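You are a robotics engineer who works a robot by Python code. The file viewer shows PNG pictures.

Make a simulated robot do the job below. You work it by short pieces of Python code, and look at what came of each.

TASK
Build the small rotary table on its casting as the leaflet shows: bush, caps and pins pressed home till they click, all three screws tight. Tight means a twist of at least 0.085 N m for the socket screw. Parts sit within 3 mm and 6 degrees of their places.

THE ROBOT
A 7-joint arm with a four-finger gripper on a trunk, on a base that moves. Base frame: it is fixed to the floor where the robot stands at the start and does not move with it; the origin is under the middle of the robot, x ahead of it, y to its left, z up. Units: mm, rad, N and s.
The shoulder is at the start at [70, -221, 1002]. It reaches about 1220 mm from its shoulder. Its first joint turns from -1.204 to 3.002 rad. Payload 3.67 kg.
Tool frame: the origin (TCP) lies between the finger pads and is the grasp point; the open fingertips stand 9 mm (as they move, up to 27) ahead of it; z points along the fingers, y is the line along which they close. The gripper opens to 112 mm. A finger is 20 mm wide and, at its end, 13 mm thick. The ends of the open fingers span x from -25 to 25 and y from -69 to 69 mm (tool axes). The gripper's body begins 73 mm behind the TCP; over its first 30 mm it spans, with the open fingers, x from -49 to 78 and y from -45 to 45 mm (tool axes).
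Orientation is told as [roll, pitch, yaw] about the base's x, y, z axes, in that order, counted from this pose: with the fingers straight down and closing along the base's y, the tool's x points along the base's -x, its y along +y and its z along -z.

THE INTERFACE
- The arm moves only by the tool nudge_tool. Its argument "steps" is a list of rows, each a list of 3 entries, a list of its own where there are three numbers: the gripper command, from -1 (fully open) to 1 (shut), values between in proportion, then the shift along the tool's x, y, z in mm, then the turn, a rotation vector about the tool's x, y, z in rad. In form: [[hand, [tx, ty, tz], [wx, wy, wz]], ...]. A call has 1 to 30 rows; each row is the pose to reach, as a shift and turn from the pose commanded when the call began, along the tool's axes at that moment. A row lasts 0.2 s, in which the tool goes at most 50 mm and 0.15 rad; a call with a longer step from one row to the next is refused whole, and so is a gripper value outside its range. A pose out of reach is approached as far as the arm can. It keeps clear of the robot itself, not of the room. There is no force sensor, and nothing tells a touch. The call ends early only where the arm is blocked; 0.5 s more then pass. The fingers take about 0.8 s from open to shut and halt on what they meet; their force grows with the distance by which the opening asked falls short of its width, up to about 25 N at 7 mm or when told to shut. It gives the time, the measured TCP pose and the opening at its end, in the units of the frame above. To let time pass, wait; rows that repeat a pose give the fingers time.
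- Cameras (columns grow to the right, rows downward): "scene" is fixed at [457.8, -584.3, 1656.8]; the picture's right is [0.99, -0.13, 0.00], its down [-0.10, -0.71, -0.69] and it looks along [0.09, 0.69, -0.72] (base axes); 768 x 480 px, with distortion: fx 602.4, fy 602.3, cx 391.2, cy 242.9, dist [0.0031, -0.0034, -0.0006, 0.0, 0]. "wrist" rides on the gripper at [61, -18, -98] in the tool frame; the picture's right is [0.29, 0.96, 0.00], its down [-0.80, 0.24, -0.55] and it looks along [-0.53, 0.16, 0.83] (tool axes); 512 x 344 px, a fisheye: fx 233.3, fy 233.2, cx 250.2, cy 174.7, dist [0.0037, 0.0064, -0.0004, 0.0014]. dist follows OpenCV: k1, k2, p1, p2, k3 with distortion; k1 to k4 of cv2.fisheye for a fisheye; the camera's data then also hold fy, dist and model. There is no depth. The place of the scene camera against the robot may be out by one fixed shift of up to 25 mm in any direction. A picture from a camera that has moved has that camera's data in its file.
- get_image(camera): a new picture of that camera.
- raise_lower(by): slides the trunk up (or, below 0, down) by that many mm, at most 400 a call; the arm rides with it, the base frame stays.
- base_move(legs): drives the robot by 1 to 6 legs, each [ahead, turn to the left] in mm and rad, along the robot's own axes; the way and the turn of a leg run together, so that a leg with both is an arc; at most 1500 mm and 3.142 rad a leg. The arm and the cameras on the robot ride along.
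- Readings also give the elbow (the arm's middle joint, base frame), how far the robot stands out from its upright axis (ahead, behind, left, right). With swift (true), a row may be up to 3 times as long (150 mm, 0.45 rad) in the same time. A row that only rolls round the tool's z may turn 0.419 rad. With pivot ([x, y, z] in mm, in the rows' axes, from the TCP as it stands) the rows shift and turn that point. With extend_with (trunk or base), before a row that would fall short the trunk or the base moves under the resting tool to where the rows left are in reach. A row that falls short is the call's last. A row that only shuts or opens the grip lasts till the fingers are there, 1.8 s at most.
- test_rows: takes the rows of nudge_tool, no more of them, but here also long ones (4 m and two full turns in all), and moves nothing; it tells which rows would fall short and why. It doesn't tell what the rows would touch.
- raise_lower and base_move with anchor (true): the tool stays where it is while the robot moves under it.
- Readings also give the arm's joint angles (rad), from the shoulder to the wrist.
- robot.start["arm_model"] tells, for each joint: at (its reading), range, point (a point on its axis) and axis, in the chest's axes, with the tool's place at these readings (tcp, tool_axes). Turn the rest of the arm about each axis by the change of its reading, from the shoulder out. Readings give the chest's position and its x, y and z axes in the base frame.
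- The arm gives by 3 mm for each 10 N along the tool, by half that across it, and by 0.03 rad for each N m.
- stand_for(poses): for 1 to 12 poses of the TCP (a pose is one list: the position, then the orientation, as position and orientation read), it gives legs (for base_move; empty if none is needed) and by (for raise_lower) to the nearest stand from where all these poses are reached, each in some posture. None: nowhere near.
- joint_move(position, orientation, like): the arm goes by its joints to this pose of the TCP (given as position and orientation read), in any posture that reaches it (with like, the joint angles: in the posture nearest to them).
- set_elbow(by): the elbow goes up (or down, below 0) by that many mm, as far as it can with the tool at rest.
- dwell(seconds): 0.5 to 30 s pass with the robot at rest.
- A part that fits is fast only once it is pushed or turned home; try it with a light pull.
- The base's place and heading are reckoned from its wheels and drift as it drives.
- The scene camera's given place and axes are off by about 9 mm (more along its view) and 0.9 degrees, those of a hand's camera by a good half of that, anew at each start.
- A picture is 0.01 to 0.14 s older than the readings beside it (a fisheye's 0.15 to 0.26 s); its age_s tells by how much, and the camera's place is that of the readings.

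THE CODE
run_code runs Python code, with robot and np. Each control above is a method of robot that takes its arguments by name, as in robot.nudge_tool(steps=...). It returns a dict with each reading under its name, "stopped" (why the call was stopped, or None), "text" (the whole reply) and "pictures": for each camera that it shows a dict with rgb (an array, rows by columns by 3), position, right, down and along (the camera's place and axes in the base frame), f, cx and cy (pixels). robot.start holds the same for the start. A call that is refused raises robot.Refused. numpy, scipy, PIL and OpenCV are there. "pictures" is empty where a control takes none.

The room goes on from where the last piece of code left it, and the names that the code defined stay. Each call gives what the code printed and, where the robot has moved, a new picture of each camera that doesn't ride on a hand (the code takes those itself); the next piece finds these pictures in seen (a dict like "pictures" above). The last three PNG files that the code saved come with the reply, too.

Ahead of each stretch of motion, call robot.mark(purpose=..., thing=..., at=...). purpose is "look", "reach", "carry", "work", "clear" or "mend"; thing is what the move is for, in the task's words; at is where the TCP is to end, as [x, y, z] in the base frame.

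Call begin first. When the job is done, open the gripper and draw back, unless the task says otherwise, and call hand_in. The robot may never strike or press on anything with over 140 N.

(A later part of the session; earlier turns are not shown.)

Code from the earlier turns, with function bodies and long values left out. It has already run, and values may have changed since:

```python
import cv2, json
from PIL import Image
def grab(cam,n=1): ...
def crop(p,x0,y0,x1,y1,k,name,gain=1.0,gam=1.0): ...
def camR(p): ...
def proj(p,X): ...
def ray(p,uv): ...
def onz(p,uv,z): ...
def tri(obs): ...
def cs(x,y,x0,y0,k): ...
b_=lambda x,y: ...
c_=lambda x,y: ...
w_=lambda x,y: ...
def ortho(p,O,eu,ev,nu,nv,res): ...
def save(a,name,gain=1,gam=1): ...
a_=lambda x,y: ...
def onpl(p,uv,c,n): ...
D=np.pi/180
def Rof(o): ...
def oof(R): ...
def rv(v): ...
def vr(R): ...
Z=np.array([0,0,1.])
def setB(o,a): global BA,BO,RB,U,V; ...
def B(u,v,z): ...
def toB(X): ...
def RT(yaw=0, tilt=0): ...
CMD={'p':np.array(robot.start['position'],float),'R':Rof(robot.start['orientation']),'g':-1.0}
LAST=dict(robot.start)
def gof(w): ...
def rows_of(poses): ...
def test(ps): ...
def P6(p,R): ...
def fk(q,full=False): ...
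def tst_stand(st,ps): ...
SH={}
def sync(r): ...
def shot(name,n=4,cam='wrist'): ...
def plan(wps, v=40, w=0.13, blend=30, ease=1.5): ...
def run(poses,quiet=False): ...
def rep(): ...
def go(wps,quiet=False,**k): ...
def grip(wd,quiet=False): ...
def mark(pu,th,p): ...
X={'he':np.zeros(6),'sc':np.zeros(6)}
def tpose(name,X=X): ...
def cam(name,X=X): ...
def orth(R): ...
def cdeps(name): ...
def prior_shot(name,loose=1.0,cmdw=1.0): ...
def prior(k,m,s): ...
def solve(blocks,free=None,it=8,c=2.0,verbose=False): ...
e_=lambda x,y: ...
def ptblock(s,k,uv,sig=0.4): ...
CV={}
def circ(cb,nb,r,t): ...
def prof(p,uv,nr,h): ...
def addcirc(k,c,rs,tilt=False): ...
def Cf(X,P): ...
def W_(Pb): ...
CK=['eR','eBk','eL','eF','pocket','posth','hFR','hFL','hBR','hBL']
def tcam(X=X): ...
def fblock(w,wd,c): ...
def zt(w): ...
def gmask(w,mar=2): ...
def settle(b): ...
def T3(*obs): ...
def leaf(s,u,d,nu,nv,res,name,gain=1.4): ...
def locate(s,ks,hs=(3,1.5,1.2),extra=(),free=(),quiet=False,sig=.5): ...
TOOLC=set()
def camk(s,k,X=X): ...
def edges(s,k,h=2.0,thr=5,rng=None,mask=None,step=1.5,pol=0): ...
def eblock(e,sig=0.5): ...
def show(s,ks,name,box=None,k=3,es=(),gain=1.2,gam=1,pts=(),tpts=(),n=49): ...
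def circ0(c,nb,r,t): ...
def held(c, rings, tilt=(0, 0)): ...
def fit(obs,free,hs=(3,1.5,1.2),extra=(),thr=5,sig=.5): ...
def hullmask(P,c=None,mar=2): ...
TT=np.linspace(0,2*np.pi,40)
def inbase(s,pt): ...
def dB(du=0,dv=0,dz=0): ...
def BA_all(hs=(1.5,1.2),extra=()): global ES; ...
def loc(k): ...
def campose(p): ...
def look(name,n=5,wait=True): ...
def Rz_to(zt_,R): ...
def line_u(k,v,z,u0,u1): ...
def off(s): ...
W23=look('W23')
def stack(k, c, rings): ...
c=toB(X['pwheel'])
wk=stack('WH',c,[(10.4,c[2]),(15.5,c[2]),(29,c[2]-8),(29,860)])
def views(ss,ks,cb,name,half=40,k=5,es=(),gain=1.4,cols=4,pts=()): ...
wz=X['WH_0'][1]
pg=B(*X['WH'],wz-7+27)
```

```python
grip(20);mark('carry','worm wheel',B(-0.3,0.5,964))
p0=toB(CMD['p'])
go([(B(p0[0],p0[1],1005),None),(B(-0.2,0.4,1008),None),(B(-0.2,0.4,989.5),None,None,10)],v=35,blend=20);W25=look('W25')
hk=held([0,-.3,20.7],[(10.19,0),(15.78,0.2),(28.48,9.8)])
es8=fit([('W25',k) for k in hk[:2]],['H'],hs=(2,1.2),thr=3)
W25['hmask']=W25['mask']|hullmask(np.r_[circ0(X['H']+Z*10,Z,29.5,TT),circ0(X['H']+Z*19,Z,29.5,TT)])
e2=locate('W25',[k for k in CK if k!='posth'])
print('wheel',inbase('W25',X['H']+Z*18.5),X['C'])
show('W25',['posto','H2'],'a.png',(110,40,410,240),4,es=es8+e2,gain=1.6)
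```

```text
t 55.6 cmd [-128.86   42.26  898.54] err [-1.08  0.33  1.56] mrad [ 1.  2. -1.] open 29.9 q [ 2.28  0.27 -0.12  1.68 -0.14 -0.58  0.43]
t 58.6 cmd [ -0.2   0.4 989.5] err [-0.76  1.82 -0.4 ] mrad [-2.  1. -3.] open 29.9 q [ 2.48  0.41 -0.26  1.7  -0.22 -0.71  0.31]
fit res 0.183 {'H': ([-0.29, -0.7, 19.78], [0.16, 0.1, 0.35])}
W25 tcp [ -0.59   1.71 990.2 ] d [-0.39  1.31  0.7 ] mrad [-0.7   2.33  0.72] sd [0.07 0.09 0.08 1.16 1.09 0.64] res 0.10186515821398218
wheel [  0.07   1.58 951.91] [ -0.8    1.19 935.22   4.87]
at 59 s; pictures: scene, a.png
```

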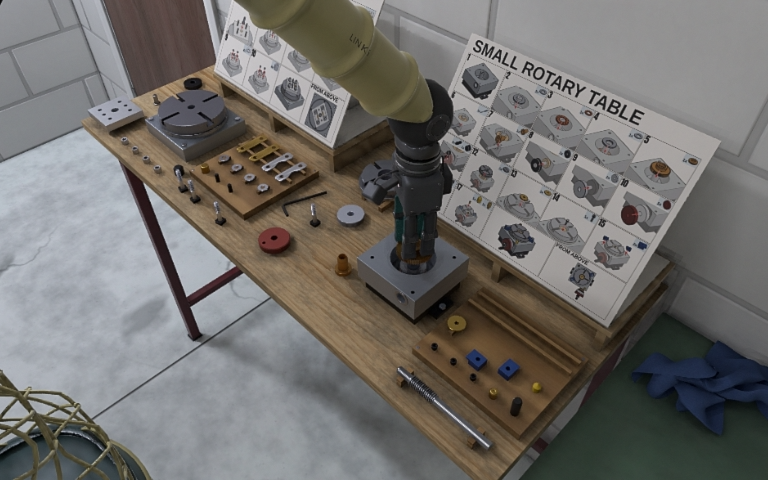

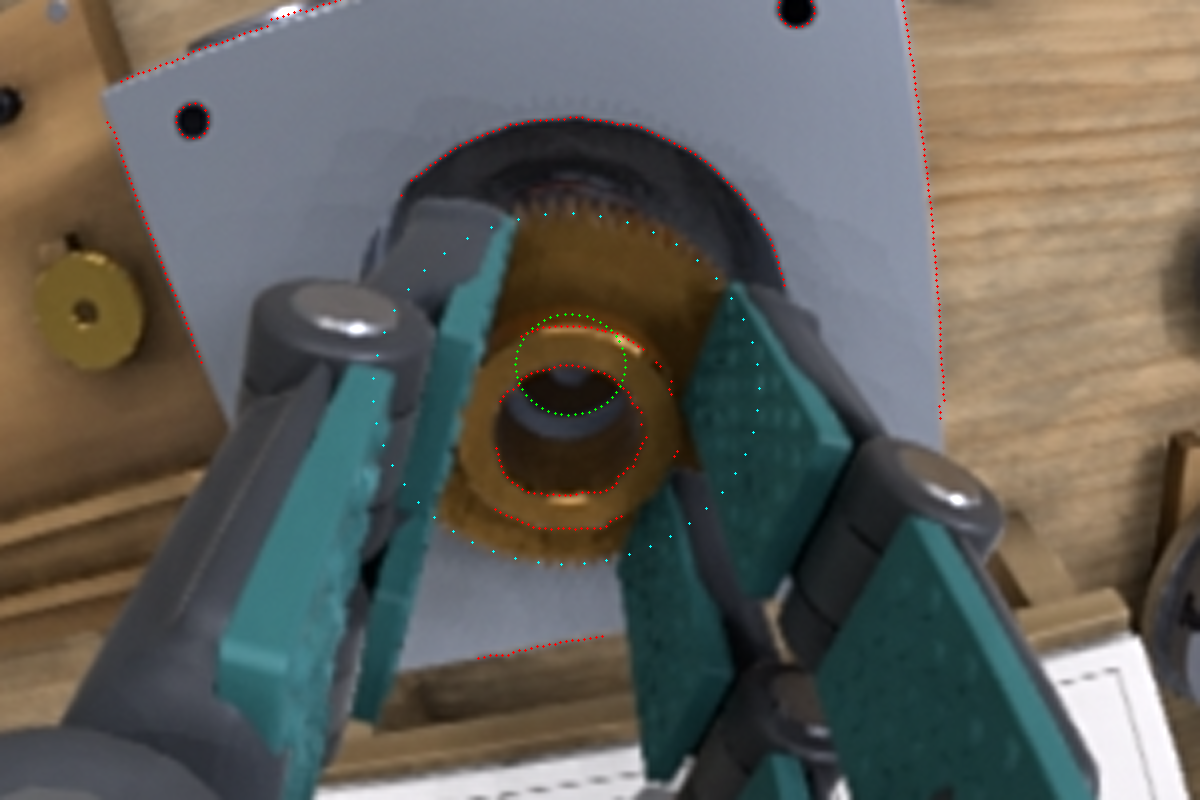

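```python
go([(dB(-.85,-.4,-3.3),None)],v=3);W26=look('W26');W26['hmask']=W25['hmask']
e2=locate('W26',[k for k in CK if k!='posth'])
print('wheel',inbase('W26',X['H']+Z*18.5),X['C'])
show('W26',['posto','posth'],'a.png',(210,105,295,180),10,gain=2.2)
```

```text
t 59.9 cmd [ -1.05   0.   986.2 ] err [-1.23  1.99  0.6 ] mrad [-2.  1. -3.] open 29.9 q [ 2.48  0.41 -0.26  1.7  -0.22 -0.7   0.31]
W26 tcp [ -1.89   1.04 987.32] d [-0.84  1.04  1.12] mrad [-0.51  3.31  1.62] sd [0.07 0.08 0.08 1.15 1.07 0.63] res 0.1271377601821424
wheel [ -1.26   0.92 949.03] [ -0.8    1.19 935.22   4.87]
at 60 s; pictures: scene, a.png
```

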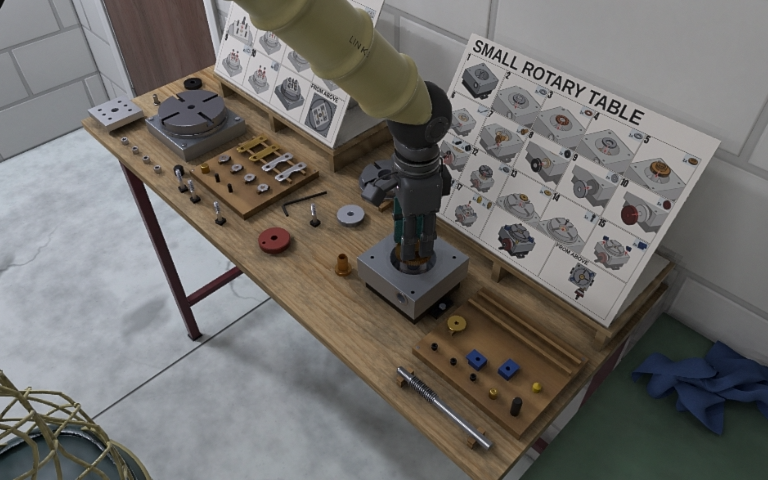

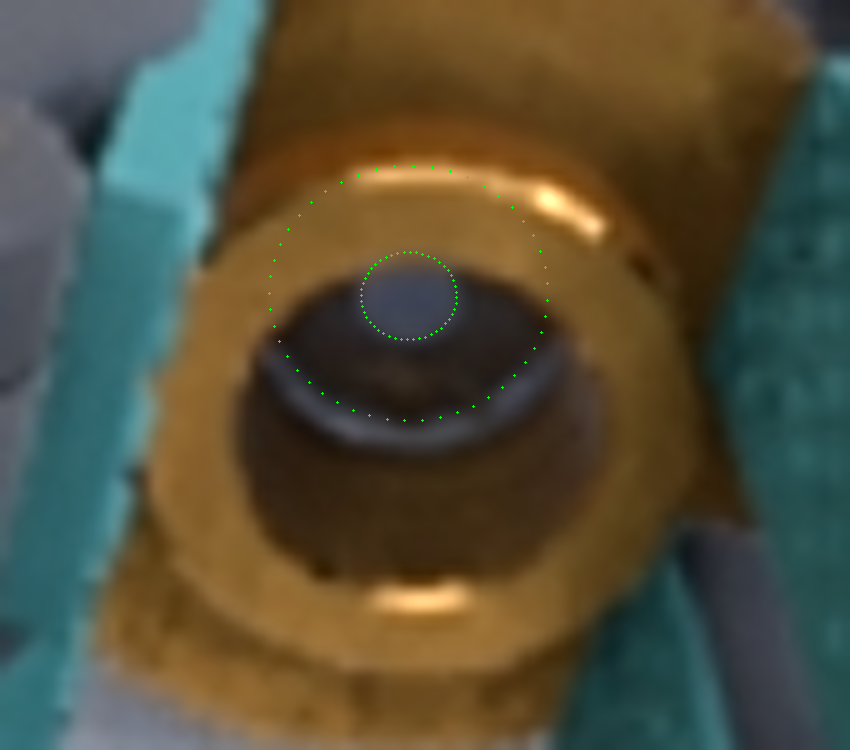

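```python
def feel(shift,axis,depth,n=6,rad=.45,per=4,R=None):
    # ease a part into its fit: advance along axis with a small fading circle
    axis=np.asarray(axis,float);a=np.cross(axis,U if abs(axis@U)<.9 else V);a/=np.linalg.norm(a);b=np.cross(axis,a);p0=CMD['p']+shift;out=[]
    for i in range(1,n+1):
        r=rad*(0 if i in(1,n) else 1);t=2*np.pi*i/per
        out.append((p0+axis*depth*i/n+r*(np.cos(t)*a+np.sin(t)*b),CMD['R'] if R is None else R,CMD['g']))
    return run(out)
feel(RB@np.array([.4,.25,0]),-Z,6,n=7);W27=look('W27');W27['hmask']=W25['hmask']
e2=locate('W27',[k for k in CK if k!='posth']);es8=fit([('W27',k) for k in hk[:2]],['H'],hs=(2,1.2),thr=3)
print('wheel',inbase('W27',X['H']+Z*18.5),X['C'])
show('W27',['posto','posth'],'a.png',(210,105,295,180),8,gain=2.2)
```

```text
t 61.9 cmd [ -0.65   0.25 980.2 ] err [-0.77  1.7   6.8 ] mrad [ 6. -1.  3.] open 29.9 q [ 2.48  0.41 -0.26  1.7  -0.22 -0.69  0.31]
W27 tcp [ -1.69   1.8  986.5 ] d [-1.04  1.55  6.3 ] mrad [5.85 0.8  3.27] sd [0.07 0.08 0.08 1.14 1.07 0.62] res 0.11161340747329179
fit res 0.151 {'H': ([-0.77, -0.49, 20.75], [0.16, 0.1, 0.35])}
wheel [ -0.91   2.45 947.25] [ -0.8    1.19 935.22   4.87]
at 62 s; pictures: scene, a.png
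```

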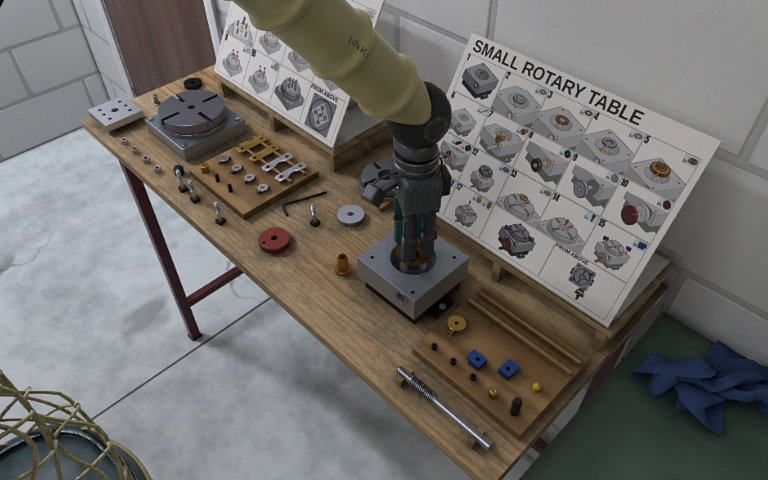

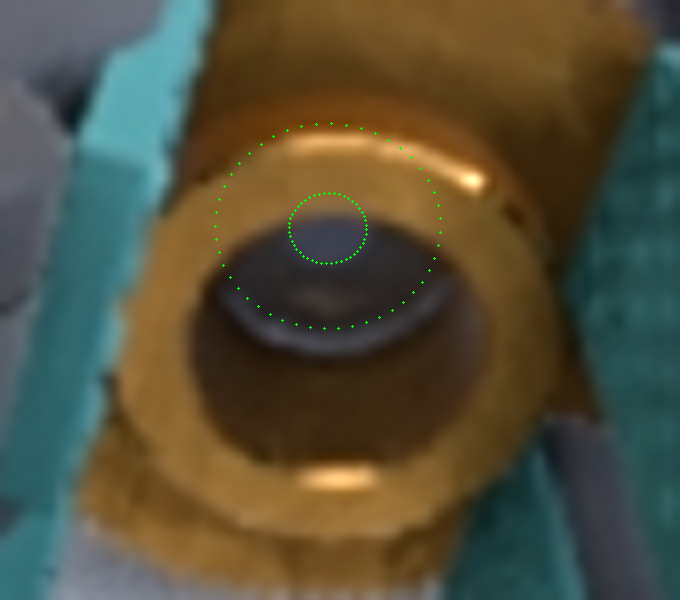

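```python
def path(lst,R=None,quiet=False): 
    p0=CMD['p'].copy();return run([(p0+RB@np.array(q,float),CMD['R'] if R is None else R,CMD['g']) for q in lst],quiet)
mark('work','worm wheel',B(-0.6,-0.3,963))
path([(0,-.2,2.5),(0,-.4,3.7),(.4,-.6,3.7),(-.3,-.85,3.7),(.4,-1.1,3.7),(0,-1.2,3.7)]);W28=look('W28');W28['hmask']=W25['hmask']
e2=locate('W28',[k for k in CK if k!='posth']);es8=fit([('W28',k) for k in hk[:2]],['H'],hs=(2,1.2),thr=3)
print('wheel',inbase('W28',X['H']+Z*18.5),X['C'])
show('W28',['posto','posth'],'a.png',(210,105,295,180),8,gain=2.2)
```

```text
t 63.9 cmd [ -0.65  -0.95 983.9 ] err [-0.26  1.61  0.9 ] mrad [-1.  3. -1.] open 29.9 q [ 2.48  0.41 -0.26  1.7  -0.22 -0.7   0.31]
W28 tcp [ -1.14   0.29 985.43] d [-0.49  1.24  1.53] mrad [0.67 4.14 1.65] sd [0.07 0.08 0.07 1.14 1.06 0.62] res 0.1146696869549691
fit res 0.153 {'H': ([-0.8, -0.48, 20.85], [0.16, 0.09, 0.35])}
wheel [ -0.48   0.77 946.07] [ -0.8    1.19 935.22   4.87]
at 64 s; pictures: scene, a.png
```

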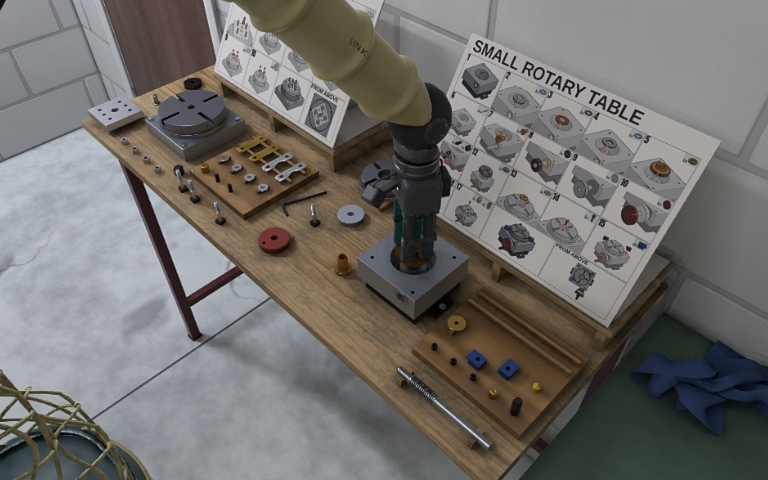

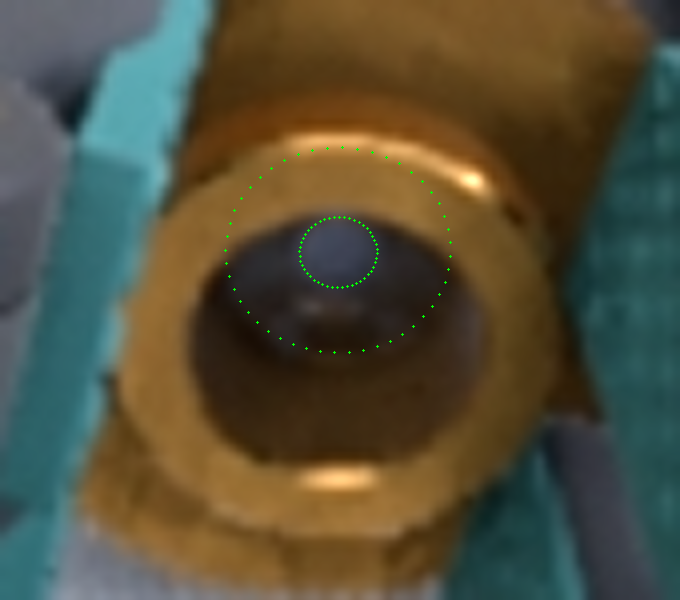

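```python
def errB(): return (np.array(LAST['position'])-CMD['p'])@RB
go([(dB(-.1,.3,-6),None)],v=4)
if errB()[2]<3.5:
    go([(dB(0,0,-14.5),None)],v=6)
W29=look('W29');rep();W29['hmask']=W25['hmask']
e2=locate('W29',CK,hs=(4,2,1.2))
show('W29',['posto','posth'],'a.png',(110,40,410,240),4,gain=1.8)
```

```text
t 65.5 cmd [ -0.75  -0.65 977.9 ] err [-0.81  0.8  -0.5 ] mrad [ 1.  4. -1.] open 29.9 q [ 2.47  0.41 -0.26  1.71 -0.22 -0.68  0.31]
t 66.8 cmd [ -0.75  -0.65 963.4 ] err [-0.91  1.64 -0.5 ] mrad [ 0.  4. -1.] open 29.5 q [ 2.44  0.41 -0.26  1.7  -0.22 -0.67  0.31]
t 67.3 cmd [ -0.75  -0.65 963.4 ] err [-1.43  0.65  0.8 ] mrad [3. 3. 0.] open 29.5 q [ 2.44  0.41 -0.26  1.71 -0.22 -0.66  0.31]
W29 tcp [ -1.27  -0.06 964.23] d [-0.52  0.59  0.83] mrad [2.91 5.51 2.67] sd [0.04 0.06 0.05 1.04 0.93 0.54] res 0.12109967304313277
at 67 s; pictures: scene, a.png
```

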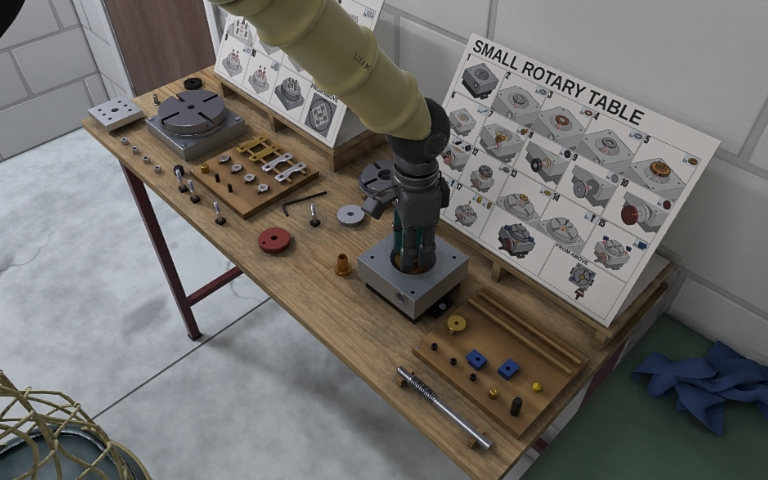

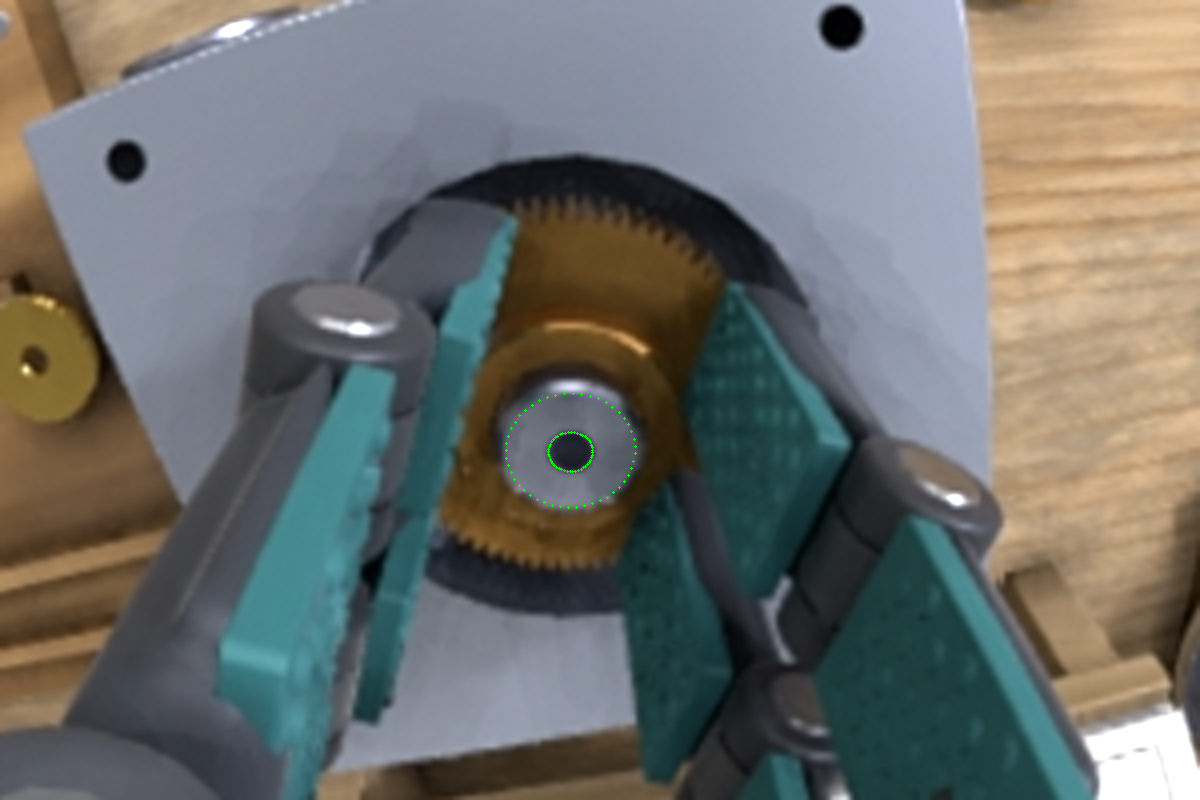

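```python
es8=fit([('W29',k) for k in hk[1:2]],['H'],hs=(1.5,1.2),thr=3);print(inbase('W29',X['H']))
mark('clear','worm wheel',CMD['p']);grip(44);W30=look('W30')
e2=locate('W30',CK)
wk2=stack('WI',X['C'][:2],[(15.78,935.5),(28.48,925.7)])
es=fit([('W30',wk2[0]),('W30',wk2[1])],['WI']+wk2,hs=(2,1.2),thr=3,extra=[prior(wk2[0],[15.78,935.5],[.05,5]),prior(wk2[1],[28.48,925.5],[.2,5])])
show('W30',wk2,'a.png',(150,60,350,210),5,gain=2)
views(['W3','W4','W29','S1'],[],[38,-65,922],'b.png',24,10,cols=4)
```

```text
fit res 0.083 {'H': ([-1.35, -0.47, 21.5], [0.26, 0.23, 0.66])}
[ -0.31   0.94 942.72]
t 68.0 cmd [ -0.75  -0.65 963.4 ] err [-1.42  1.15 -0.1 ] mrad [2. 1. 0.] open 44.2 q [ 2.44  0.41 -0.26  1.71 -0.22 -0.66  0.31]
W30 tcp [ -1.95  -0.29 964.28] d [-1.2   0.36  0.88] mrad [2.92 5.86 2.07] sd [0.04 0.05 0.05 0.97 0.87 0.54] res 0.1454920469335469
fit res 0.191 {'WI': ([-0.68, 0.59], [0.08, 0.22]), 'WI_0': ([15.8, 937.07], [0.05, 0.48]), 'WI_1': ([28.3, 926.76], [0.13, 0.5])}
at 68 s; pictures: scene, a.png, b.png
```

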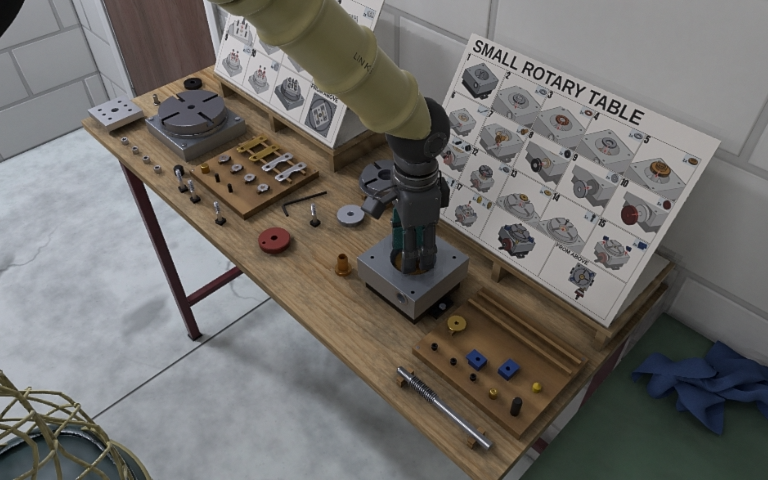

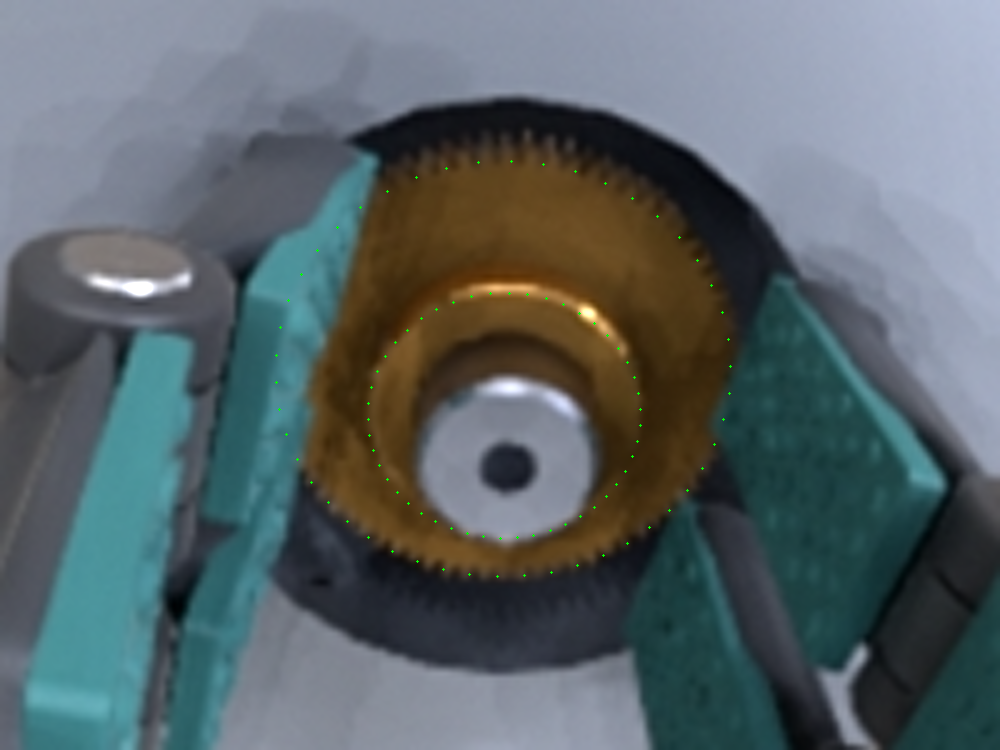

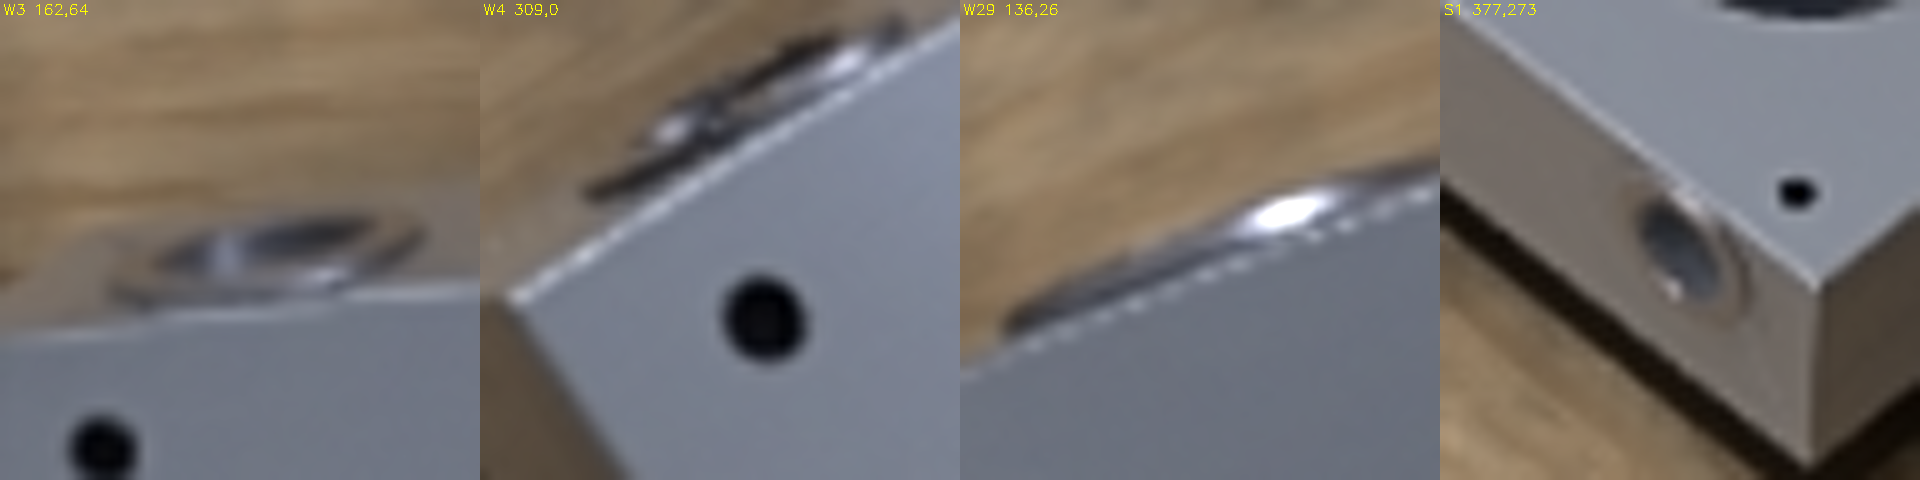

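```python
def sil(s,name,deps,axf,rf,t0,t1,tool=False):
    # silhouette lines of a cylinder; axf(X)->(point,unit axis) in base (or tool) frame
    ks=[]
    cp=(tcam() if tool else cam(s))['position'].copy()
    for sg in (1,-1):
        k=f'{name}@{s}{sg:+d}';ks.append(k)
        if tool: TOOLC.add(k)
        def fn(X,t,sg=sg):
            p,a=axf(X);r=rf(X);d=cp-p;d=d-a*(d@a);L_=np.linalg.norm(d);d/=L_;n=np.cross(a,d);c=r/L_
            return p+(t0+(t1-t0)*t)[:,None]*a+r*(c*d+sg*np.sqrt(1-c*c)*n)
        CV[k]=(deps,fn,False)
    return ks
print(T3(('W3',w_(388,73)),('W5',w_(228,134)),('W6',w_(46,190)),('S1',b_(347,1008))))
print(T3(('W3',w_(77,200)),('W5',w_(254,589)),('W11',w_(62,345)),('S1',b_(903,1490))))
X['SF']=np.array([-143.,873,0,0]);X['SFr']=np.array([5.5,8.]);
def sfax(X): a=np.array([1,X['SF'][2]/1000,X['SF'][3]/1000]);return B(180,X['SF'][0],X['SF'][1]),RB@a/np.linalg.norm(a)
X['BR']=np.array([37.,-66.,921.5]);X['BRr']=np.array([9.,15.])
CV['bore']=(['BR','BRr'],lambda X,t:circ(X['BR'],[0,1,0],X['BRr'][0],t),True);CV['boss']=(['BR','BRr'],lambda X,t:circ(X['BR'],[0,1,0],X['BRr'][1],t),True)
views(['W3','S1'],['bore','boss'],X['BR'],'b.png',24,14,cols=4)
for s in ['W3','W4','W5','W6','W11','W8','S1']:
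    c=cam(s);print(s,toB(c['position']))
```

```text
(array([ 103.63, -137.21,  876.64]), array([0.68, 0.79, 0.89, 0.92]))
(array([ 279.51, -136.75,  876.2 ]), array([1.08, 0.42, 0.64, 1.01]))
W3 [ -16.95 -102.47 1115.52]
W4 [ 101.65  -81.89 1094.09]
W5 [  75.32   11.54 1059.68]
W6 [  67.71   30.06 1002.1 ]
W11 [ 203.29   28.49 1000.45]
W8 [ -39.34  -41.1  1077.19]
S1 [ 448.32 -489.53 1652.95]
at 68 s; pictures: b.png
```

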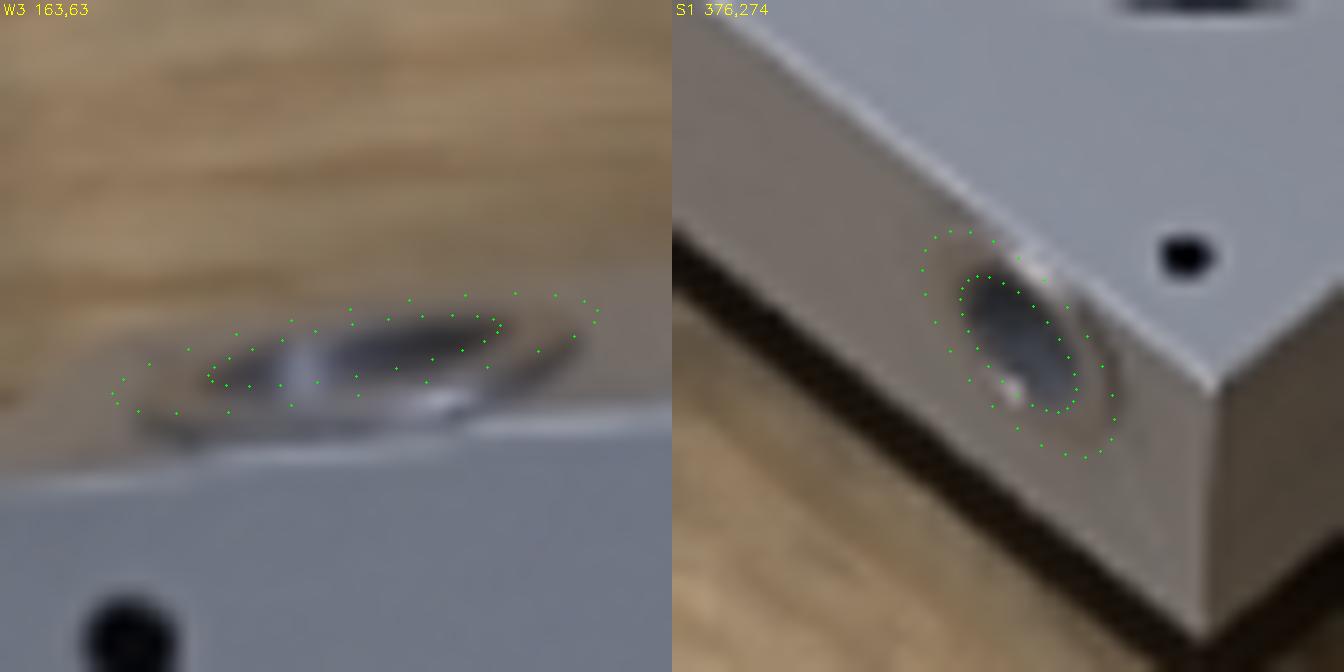

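```python
X['SF']=np.array([-137.,876,0,0]);X['SFr']=np.array([5.5,8.3])
obs=[]
for s,(a,b) in {'W3':(-2,65),'W4':(-2,50),'W5':(-2,70),'W6':(-2,65),'W11':(50,68),'W8':(-2,65),'S1':(-2,65),'W0':(-2,65)}.items():
    obs+=[(s,k) for k in sil(s,'sf',['SF','SFr'],sfax,lambda X:X['SFr'][0],a,b)]
for s in ['W3','W5','W6','S1']: obs+=[(s,k) for k in sil(s,'sft',['SF','SFr'],sfax,lambda X:X['SFr'][0],-74,-67)]
for s in ['W3','W4','W5','W6','S1']: obs+=[(s,k) for k in sil(s,'sfw',['SF','SFr'],sfax,lambda X:X['SFr'][1],-50,-10)]
es=fit(obs,['SF','SFr'],hs=(2,1.2),thr=3)
views(['W11','W5','W6','W3','S1','W0'],[],[260,-137,872],'a.png',22,11,cols=3,es=es,gain=1.7)
views(['W5','W6','W3','S1'],[],[135,-137,876],'b.png',45,5,cols=4,es=es,gain=1.7,pts=[B(u,-137,876) for u in (103.6,128,173)])
```

```text
fit res 0.119 {'SF': ([-136.92, 875.2, 5.69, -1.92], [0.05, 0.06, 1.34, 1.78]), 'SFr': ([5.95, 8.23], [0.04, 0.04])}
at 68 s; pictures: a.png, b.png
```

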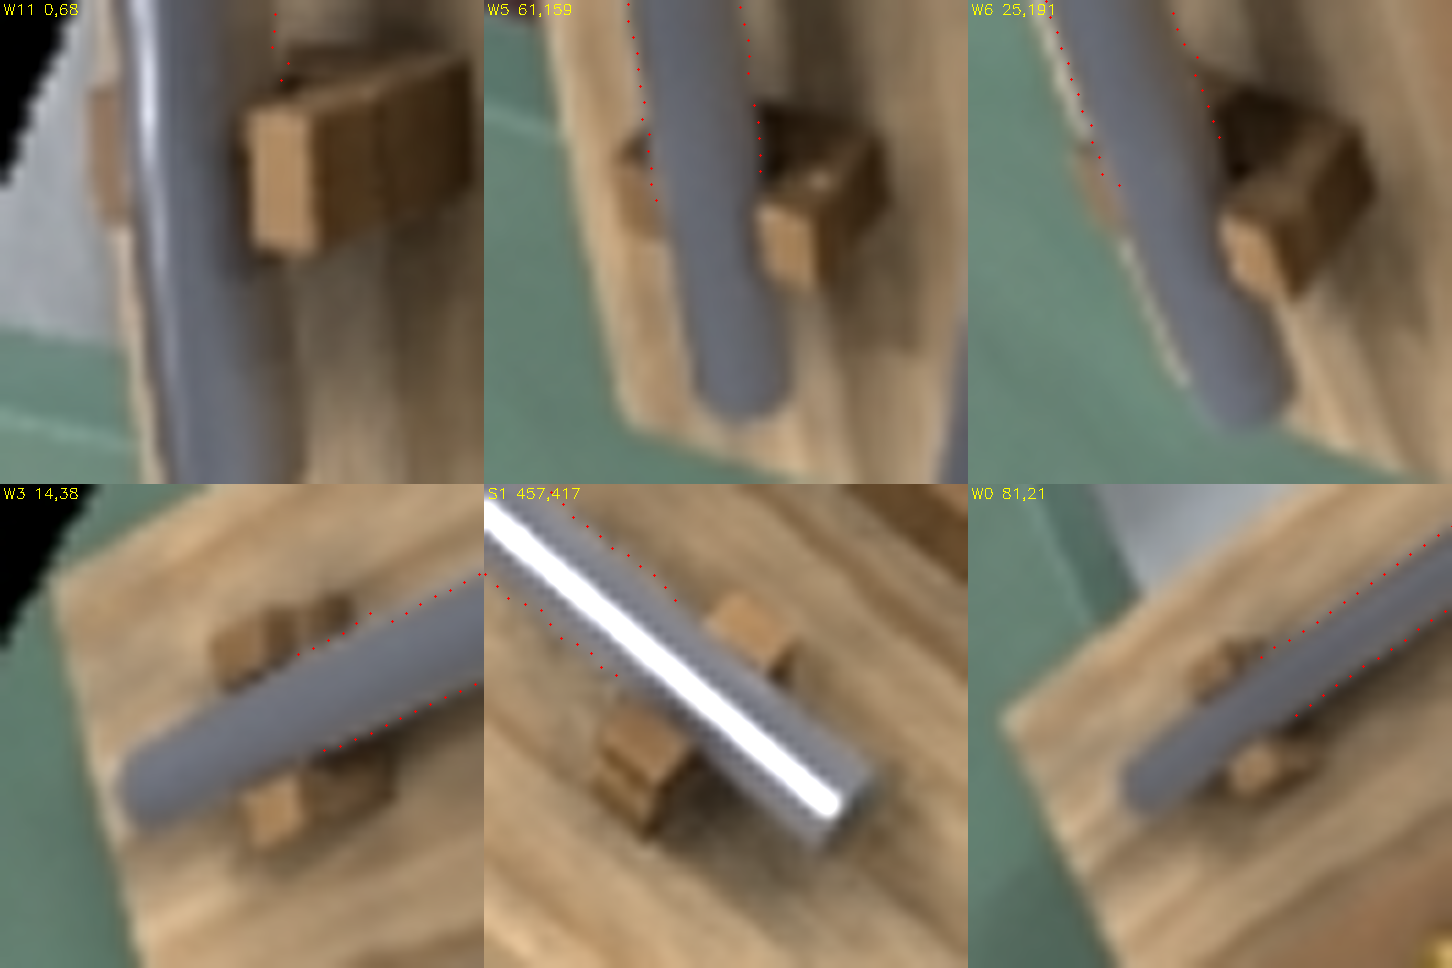

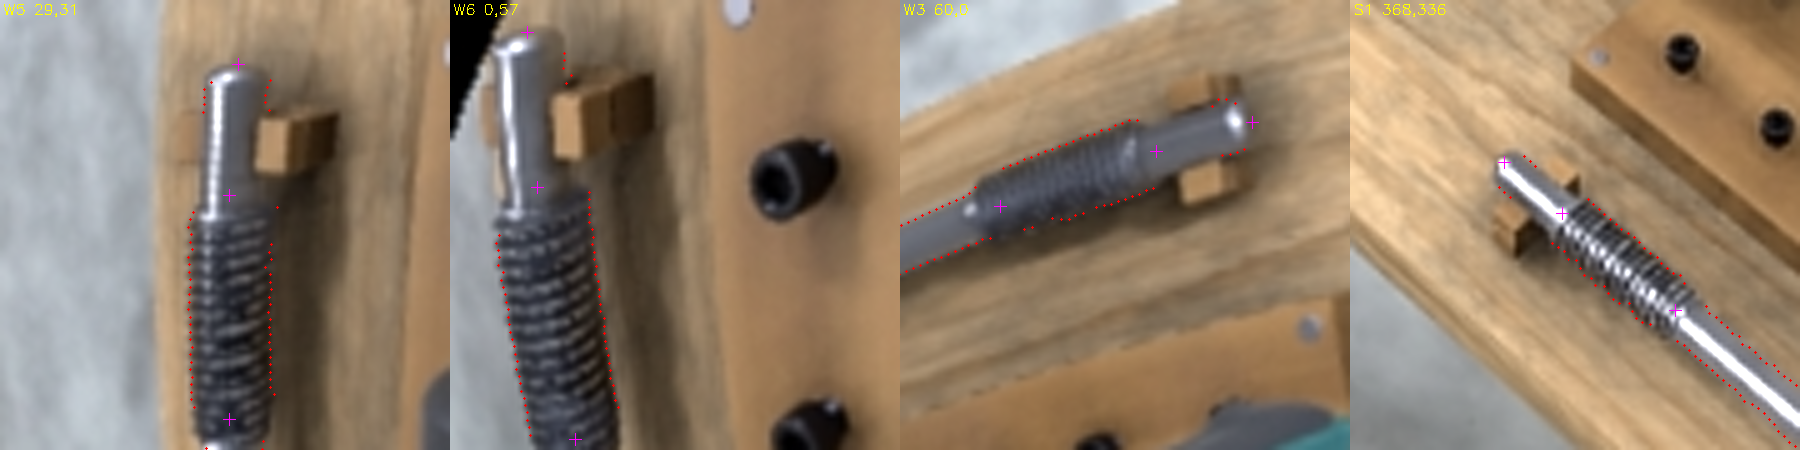

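```python
q=lambda x,y,x0,y0,ox=0,oy=0:cs(x-ox,y-oy,x0,y0,11)
print(T3(('W11',q(250,115,0,68)),('S1',q(707,628,457,417,484,484)),('W5',q(760,207,61,159,484,0))))
print(T3(('W11',q(305,107,0,68)),('S1',q(740,592,457,417,484,484)),('W5',q(812,210,61,159,484,0))))
print(T3(('W11',q(318,250,0,68)),('S1',q(795,638,457,417,484,484)),('W5',q(815,290,61,159,484,0))))
print('base',T3(('W11',q(470,55,0,68)),('W5',q(880,130,61,159,484,0)),('W6',q(1355,115,25,191,968,0))))
sfa=np.arctan(X['SF'][2]/1000)/D
Rsp=RT(90+sfa,10);gp=B(226,-136.92+46*X['SF'][2]/1000,875.1);psp=gp-18.2*Rsp[:,2]
print(test([(B(100,-90,1010),RT(20,5)),(psp+Z*60,Rsp),(psp,Rsp),(psp+Z*50,Rsp),(B(37,-230,950),RT(0,10)),(B(37,-90,940),RT(0,10))]))
```

```text
(array([ 249.12, -129.9 ,  875.31]), array([0.46, 0.16, 0.17]))
(array([ 248.32, -123.31,  874.93]), array([0.93, 0.58, 0.32]))
(array([ 257.91, -123.3 ,  875.51]), array([0.48, 0.09, 0.26]))
base (array([ 248.32, -123.96,  858.68]), array([0.1 , 0.35, 0.36]))
every row is in reach
at 68 s; pictures: scene
```

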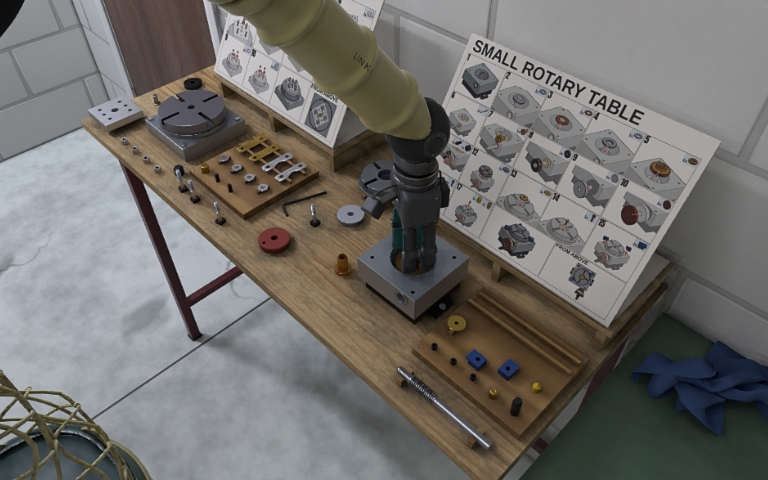

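```python
gp=B(220.3,-136.92+40*X['SF'][2]/1000,875.1);psp=gp-18.2*Rsp[:,2]
mark('reach','worm shaft',psp)
go([(B(5,-5,995),RT(-25),34),(B(150,-110,990),RT(60,7)),(psp-Rsp[:,2]*55,Rsp),(psp-Rsp[:,2]*22,Rsp,None,20)],v=45,w=.145);W31=look('W31')
def sfobs(s,a,b): return sil(s,'sf',['SF','SFr'],sfax,lambda X:X['SFr'][0],a,b)
es=locate('W31',sfobs('W31',0,95)+['c10','c20'])
show('W31',[],'a.png',es=es,pts=[B(249,-130,875.3),B(248.4,-123.3,875.2),B(258,-123.3,875.3),B(279.5,-136.4,875),B(279.5,-136.4,881)])
```

```text
t 73.2 cmd [ 227.28 -136.65  914.69] err [-4.19  2.03  2.01] mrad [2. 1. 3.] open 34.1 q [ 2.75  0.97 -0.42  1.62 -0.61 -0.86 -1.92]
W31 tcp [ 224.03 -135.46  916.5 ] d [-3.25  1.19  1.81] mrad [2.34 3.39 8.01] sd [0.11 0.14 0.14 1.27 1.27 0.81] res 0.1571880194294055
at 74 s; pictures: scene, a.png
```

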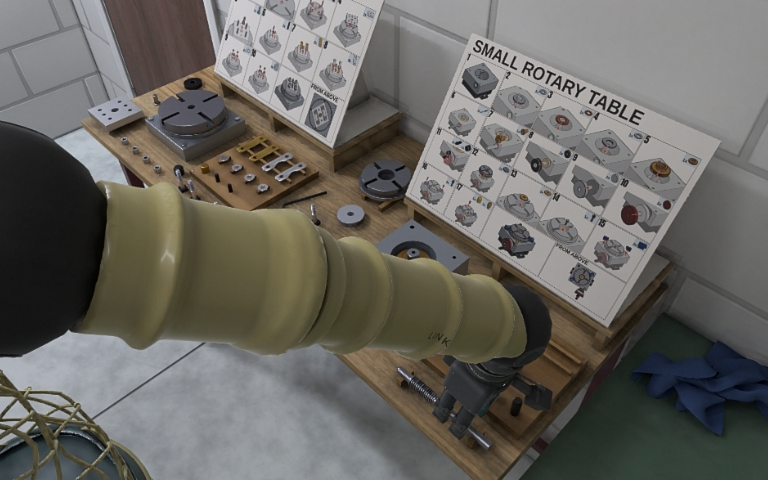

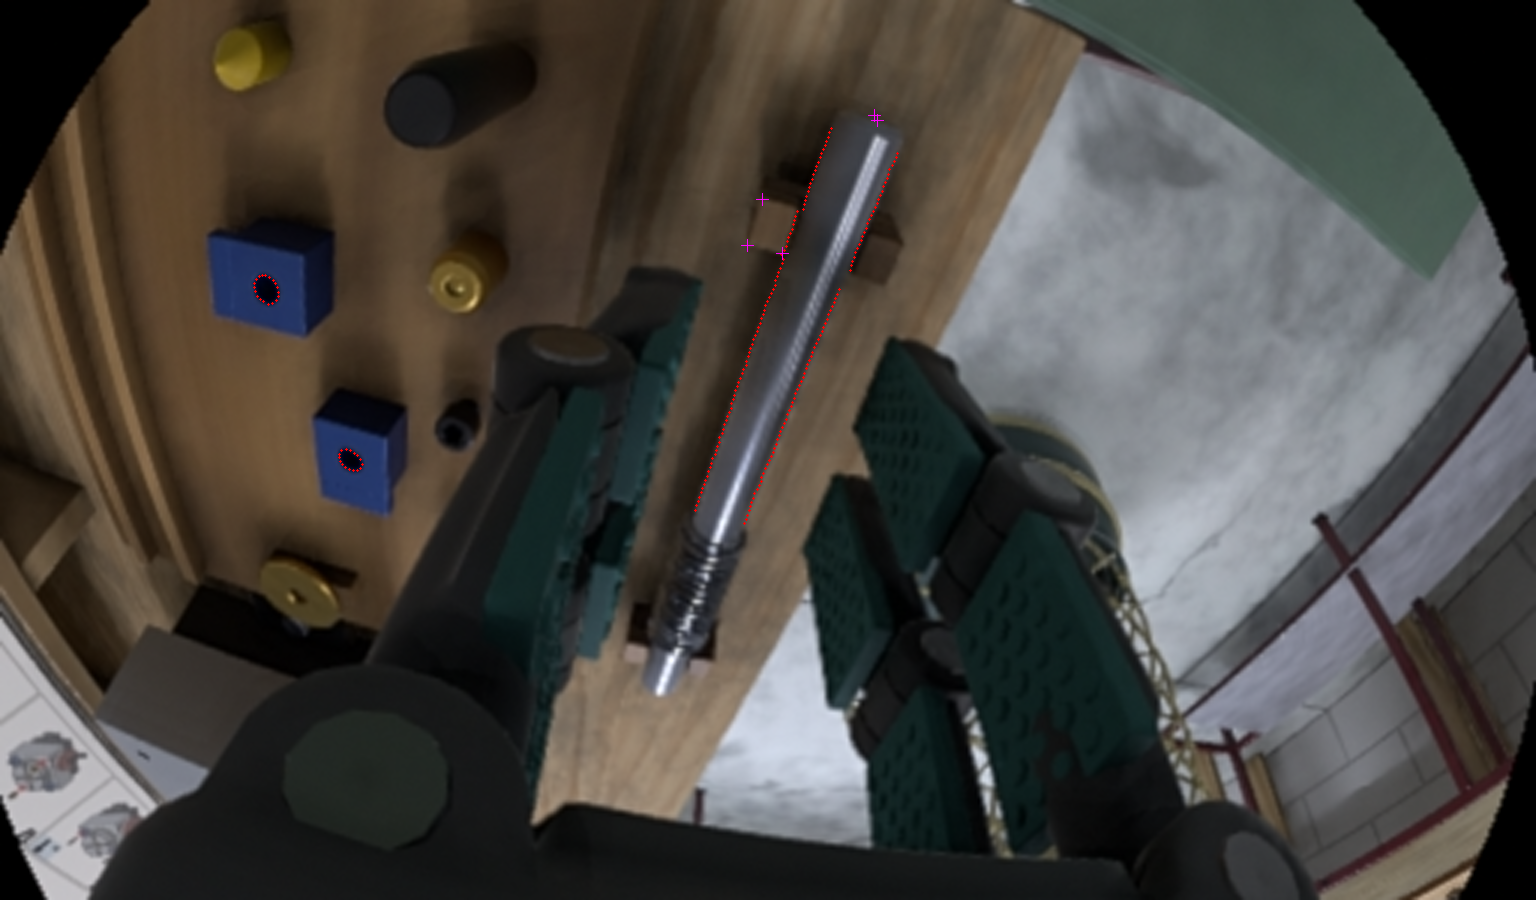

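```python
def comp(s,p,R):
    d=X['T'+s];return p-d[:3],rv(-d[3:]/1000)@R
p,R=comp('W31',psp,Rsp)
go([(p,R)],v=12);W32=look('W32')
es=locate('W32',sfobs('W32',0,95)+['c10','c20'])
show('W32',[],'a.png',es=es,pts=[B(249,-130,875.3),B(248.4,-123.3,875.2),B(258,-123.3,875.3),B(279.5,-136.4,875),B(279.5,-136.4,881)])
t,R=tpose('W32');print(R.T@(gp-t),R.T@sfax(X)[1],[inbase('W32',[x,0,27]) for x in (25,-25)])
```

```text
t 74.9 cmd [ 226.71 -137.86  891.21] err [-0.9   1.36  0.69] mrad [0. 2. 4.] open 34.1 q [ 2.71  0.98 -0.41  1.61 -0.62 -0.83 -1.91]
W32 tcp [ 225.3  -136.87  891.86] d [-1.41  0.99  0.65] mrad [1.56 2.75 6.83] sd [0.1  0.13 0.13 1.24 1.24 0.74] res 0.13828203756303173
[-2.02 -0.21 17.37] [ 0.99 -0.   -0.17] [array([ 245.25, -136.8 ,  860.94]), array([ 196.  , -137.02,  869.59])]
at 75 s; pictures: scene, a.png
```

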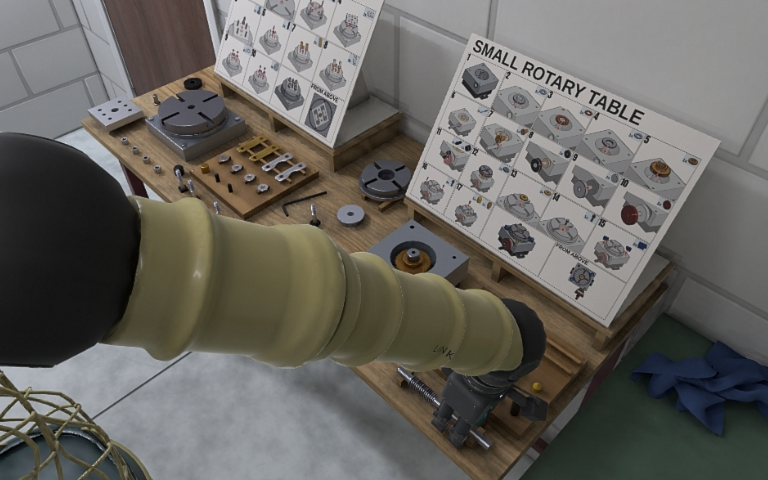

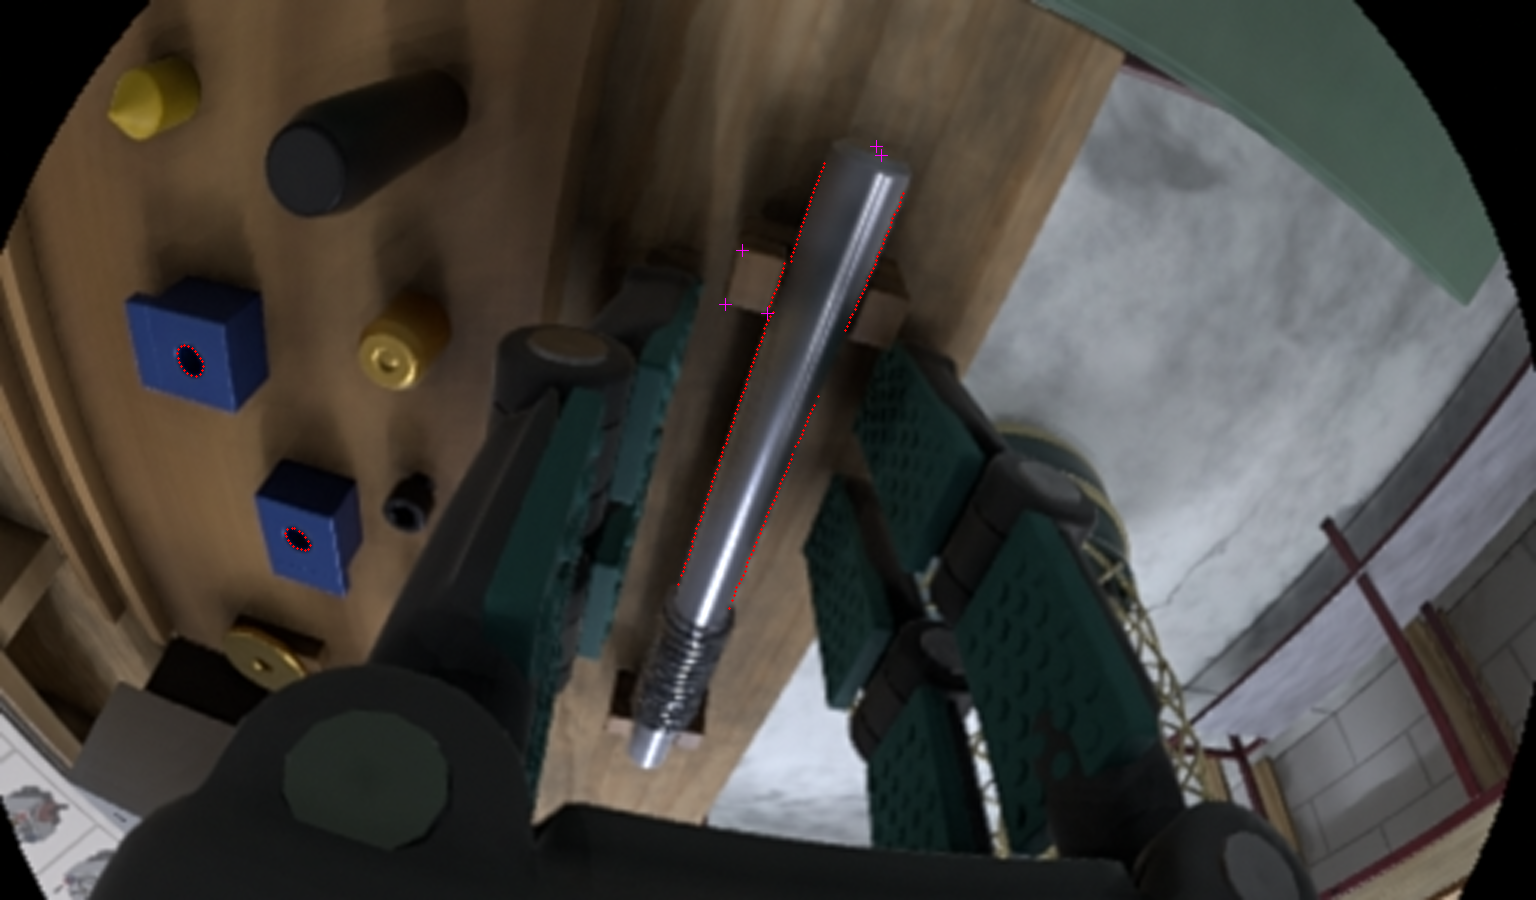

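```python
run([(dB(-1.5,0,0),CMD['R'],gof(30))],quiet=True);grip(0);W33=look('W33')
es=locate('W33',sfobs('W33',70,95)+['c10','c20'])
show('W33',[],'a.png',es=es,pts=[B(249,-130,875.3),B(248.4,-123.3,875.2),B(258,-123.3,875.3),B(279.5,-136.4,875),B(279.5,-136.4,881)],gain=1.5)
t,R=tpose('W33');print(R.T@(gp-t),R.T@sfax(X)[1]*1000)
```

```text
t 77.5 cmd [ 225.21 -137.86  891.21] err [0.42 1.63 0.29] mrad [2. 2. 5.] open 11.8 q [ 2.7   1.   -0.4   1.59 -0.62 -0.84 -1.93]
W33 tcp [ 225.1  -136.78  890.19] d [-0.11  1.08 -1.02] mrad [2.06 3.16 5.39] sd [0.11 0.18 0.14 1.26 1.26 1.15] res 0.25013898525043043
[-2.11 -0.1  15.69] [ 985.18   -2.62 -171.53]
at 78 s; pictures: scene, a.png
```

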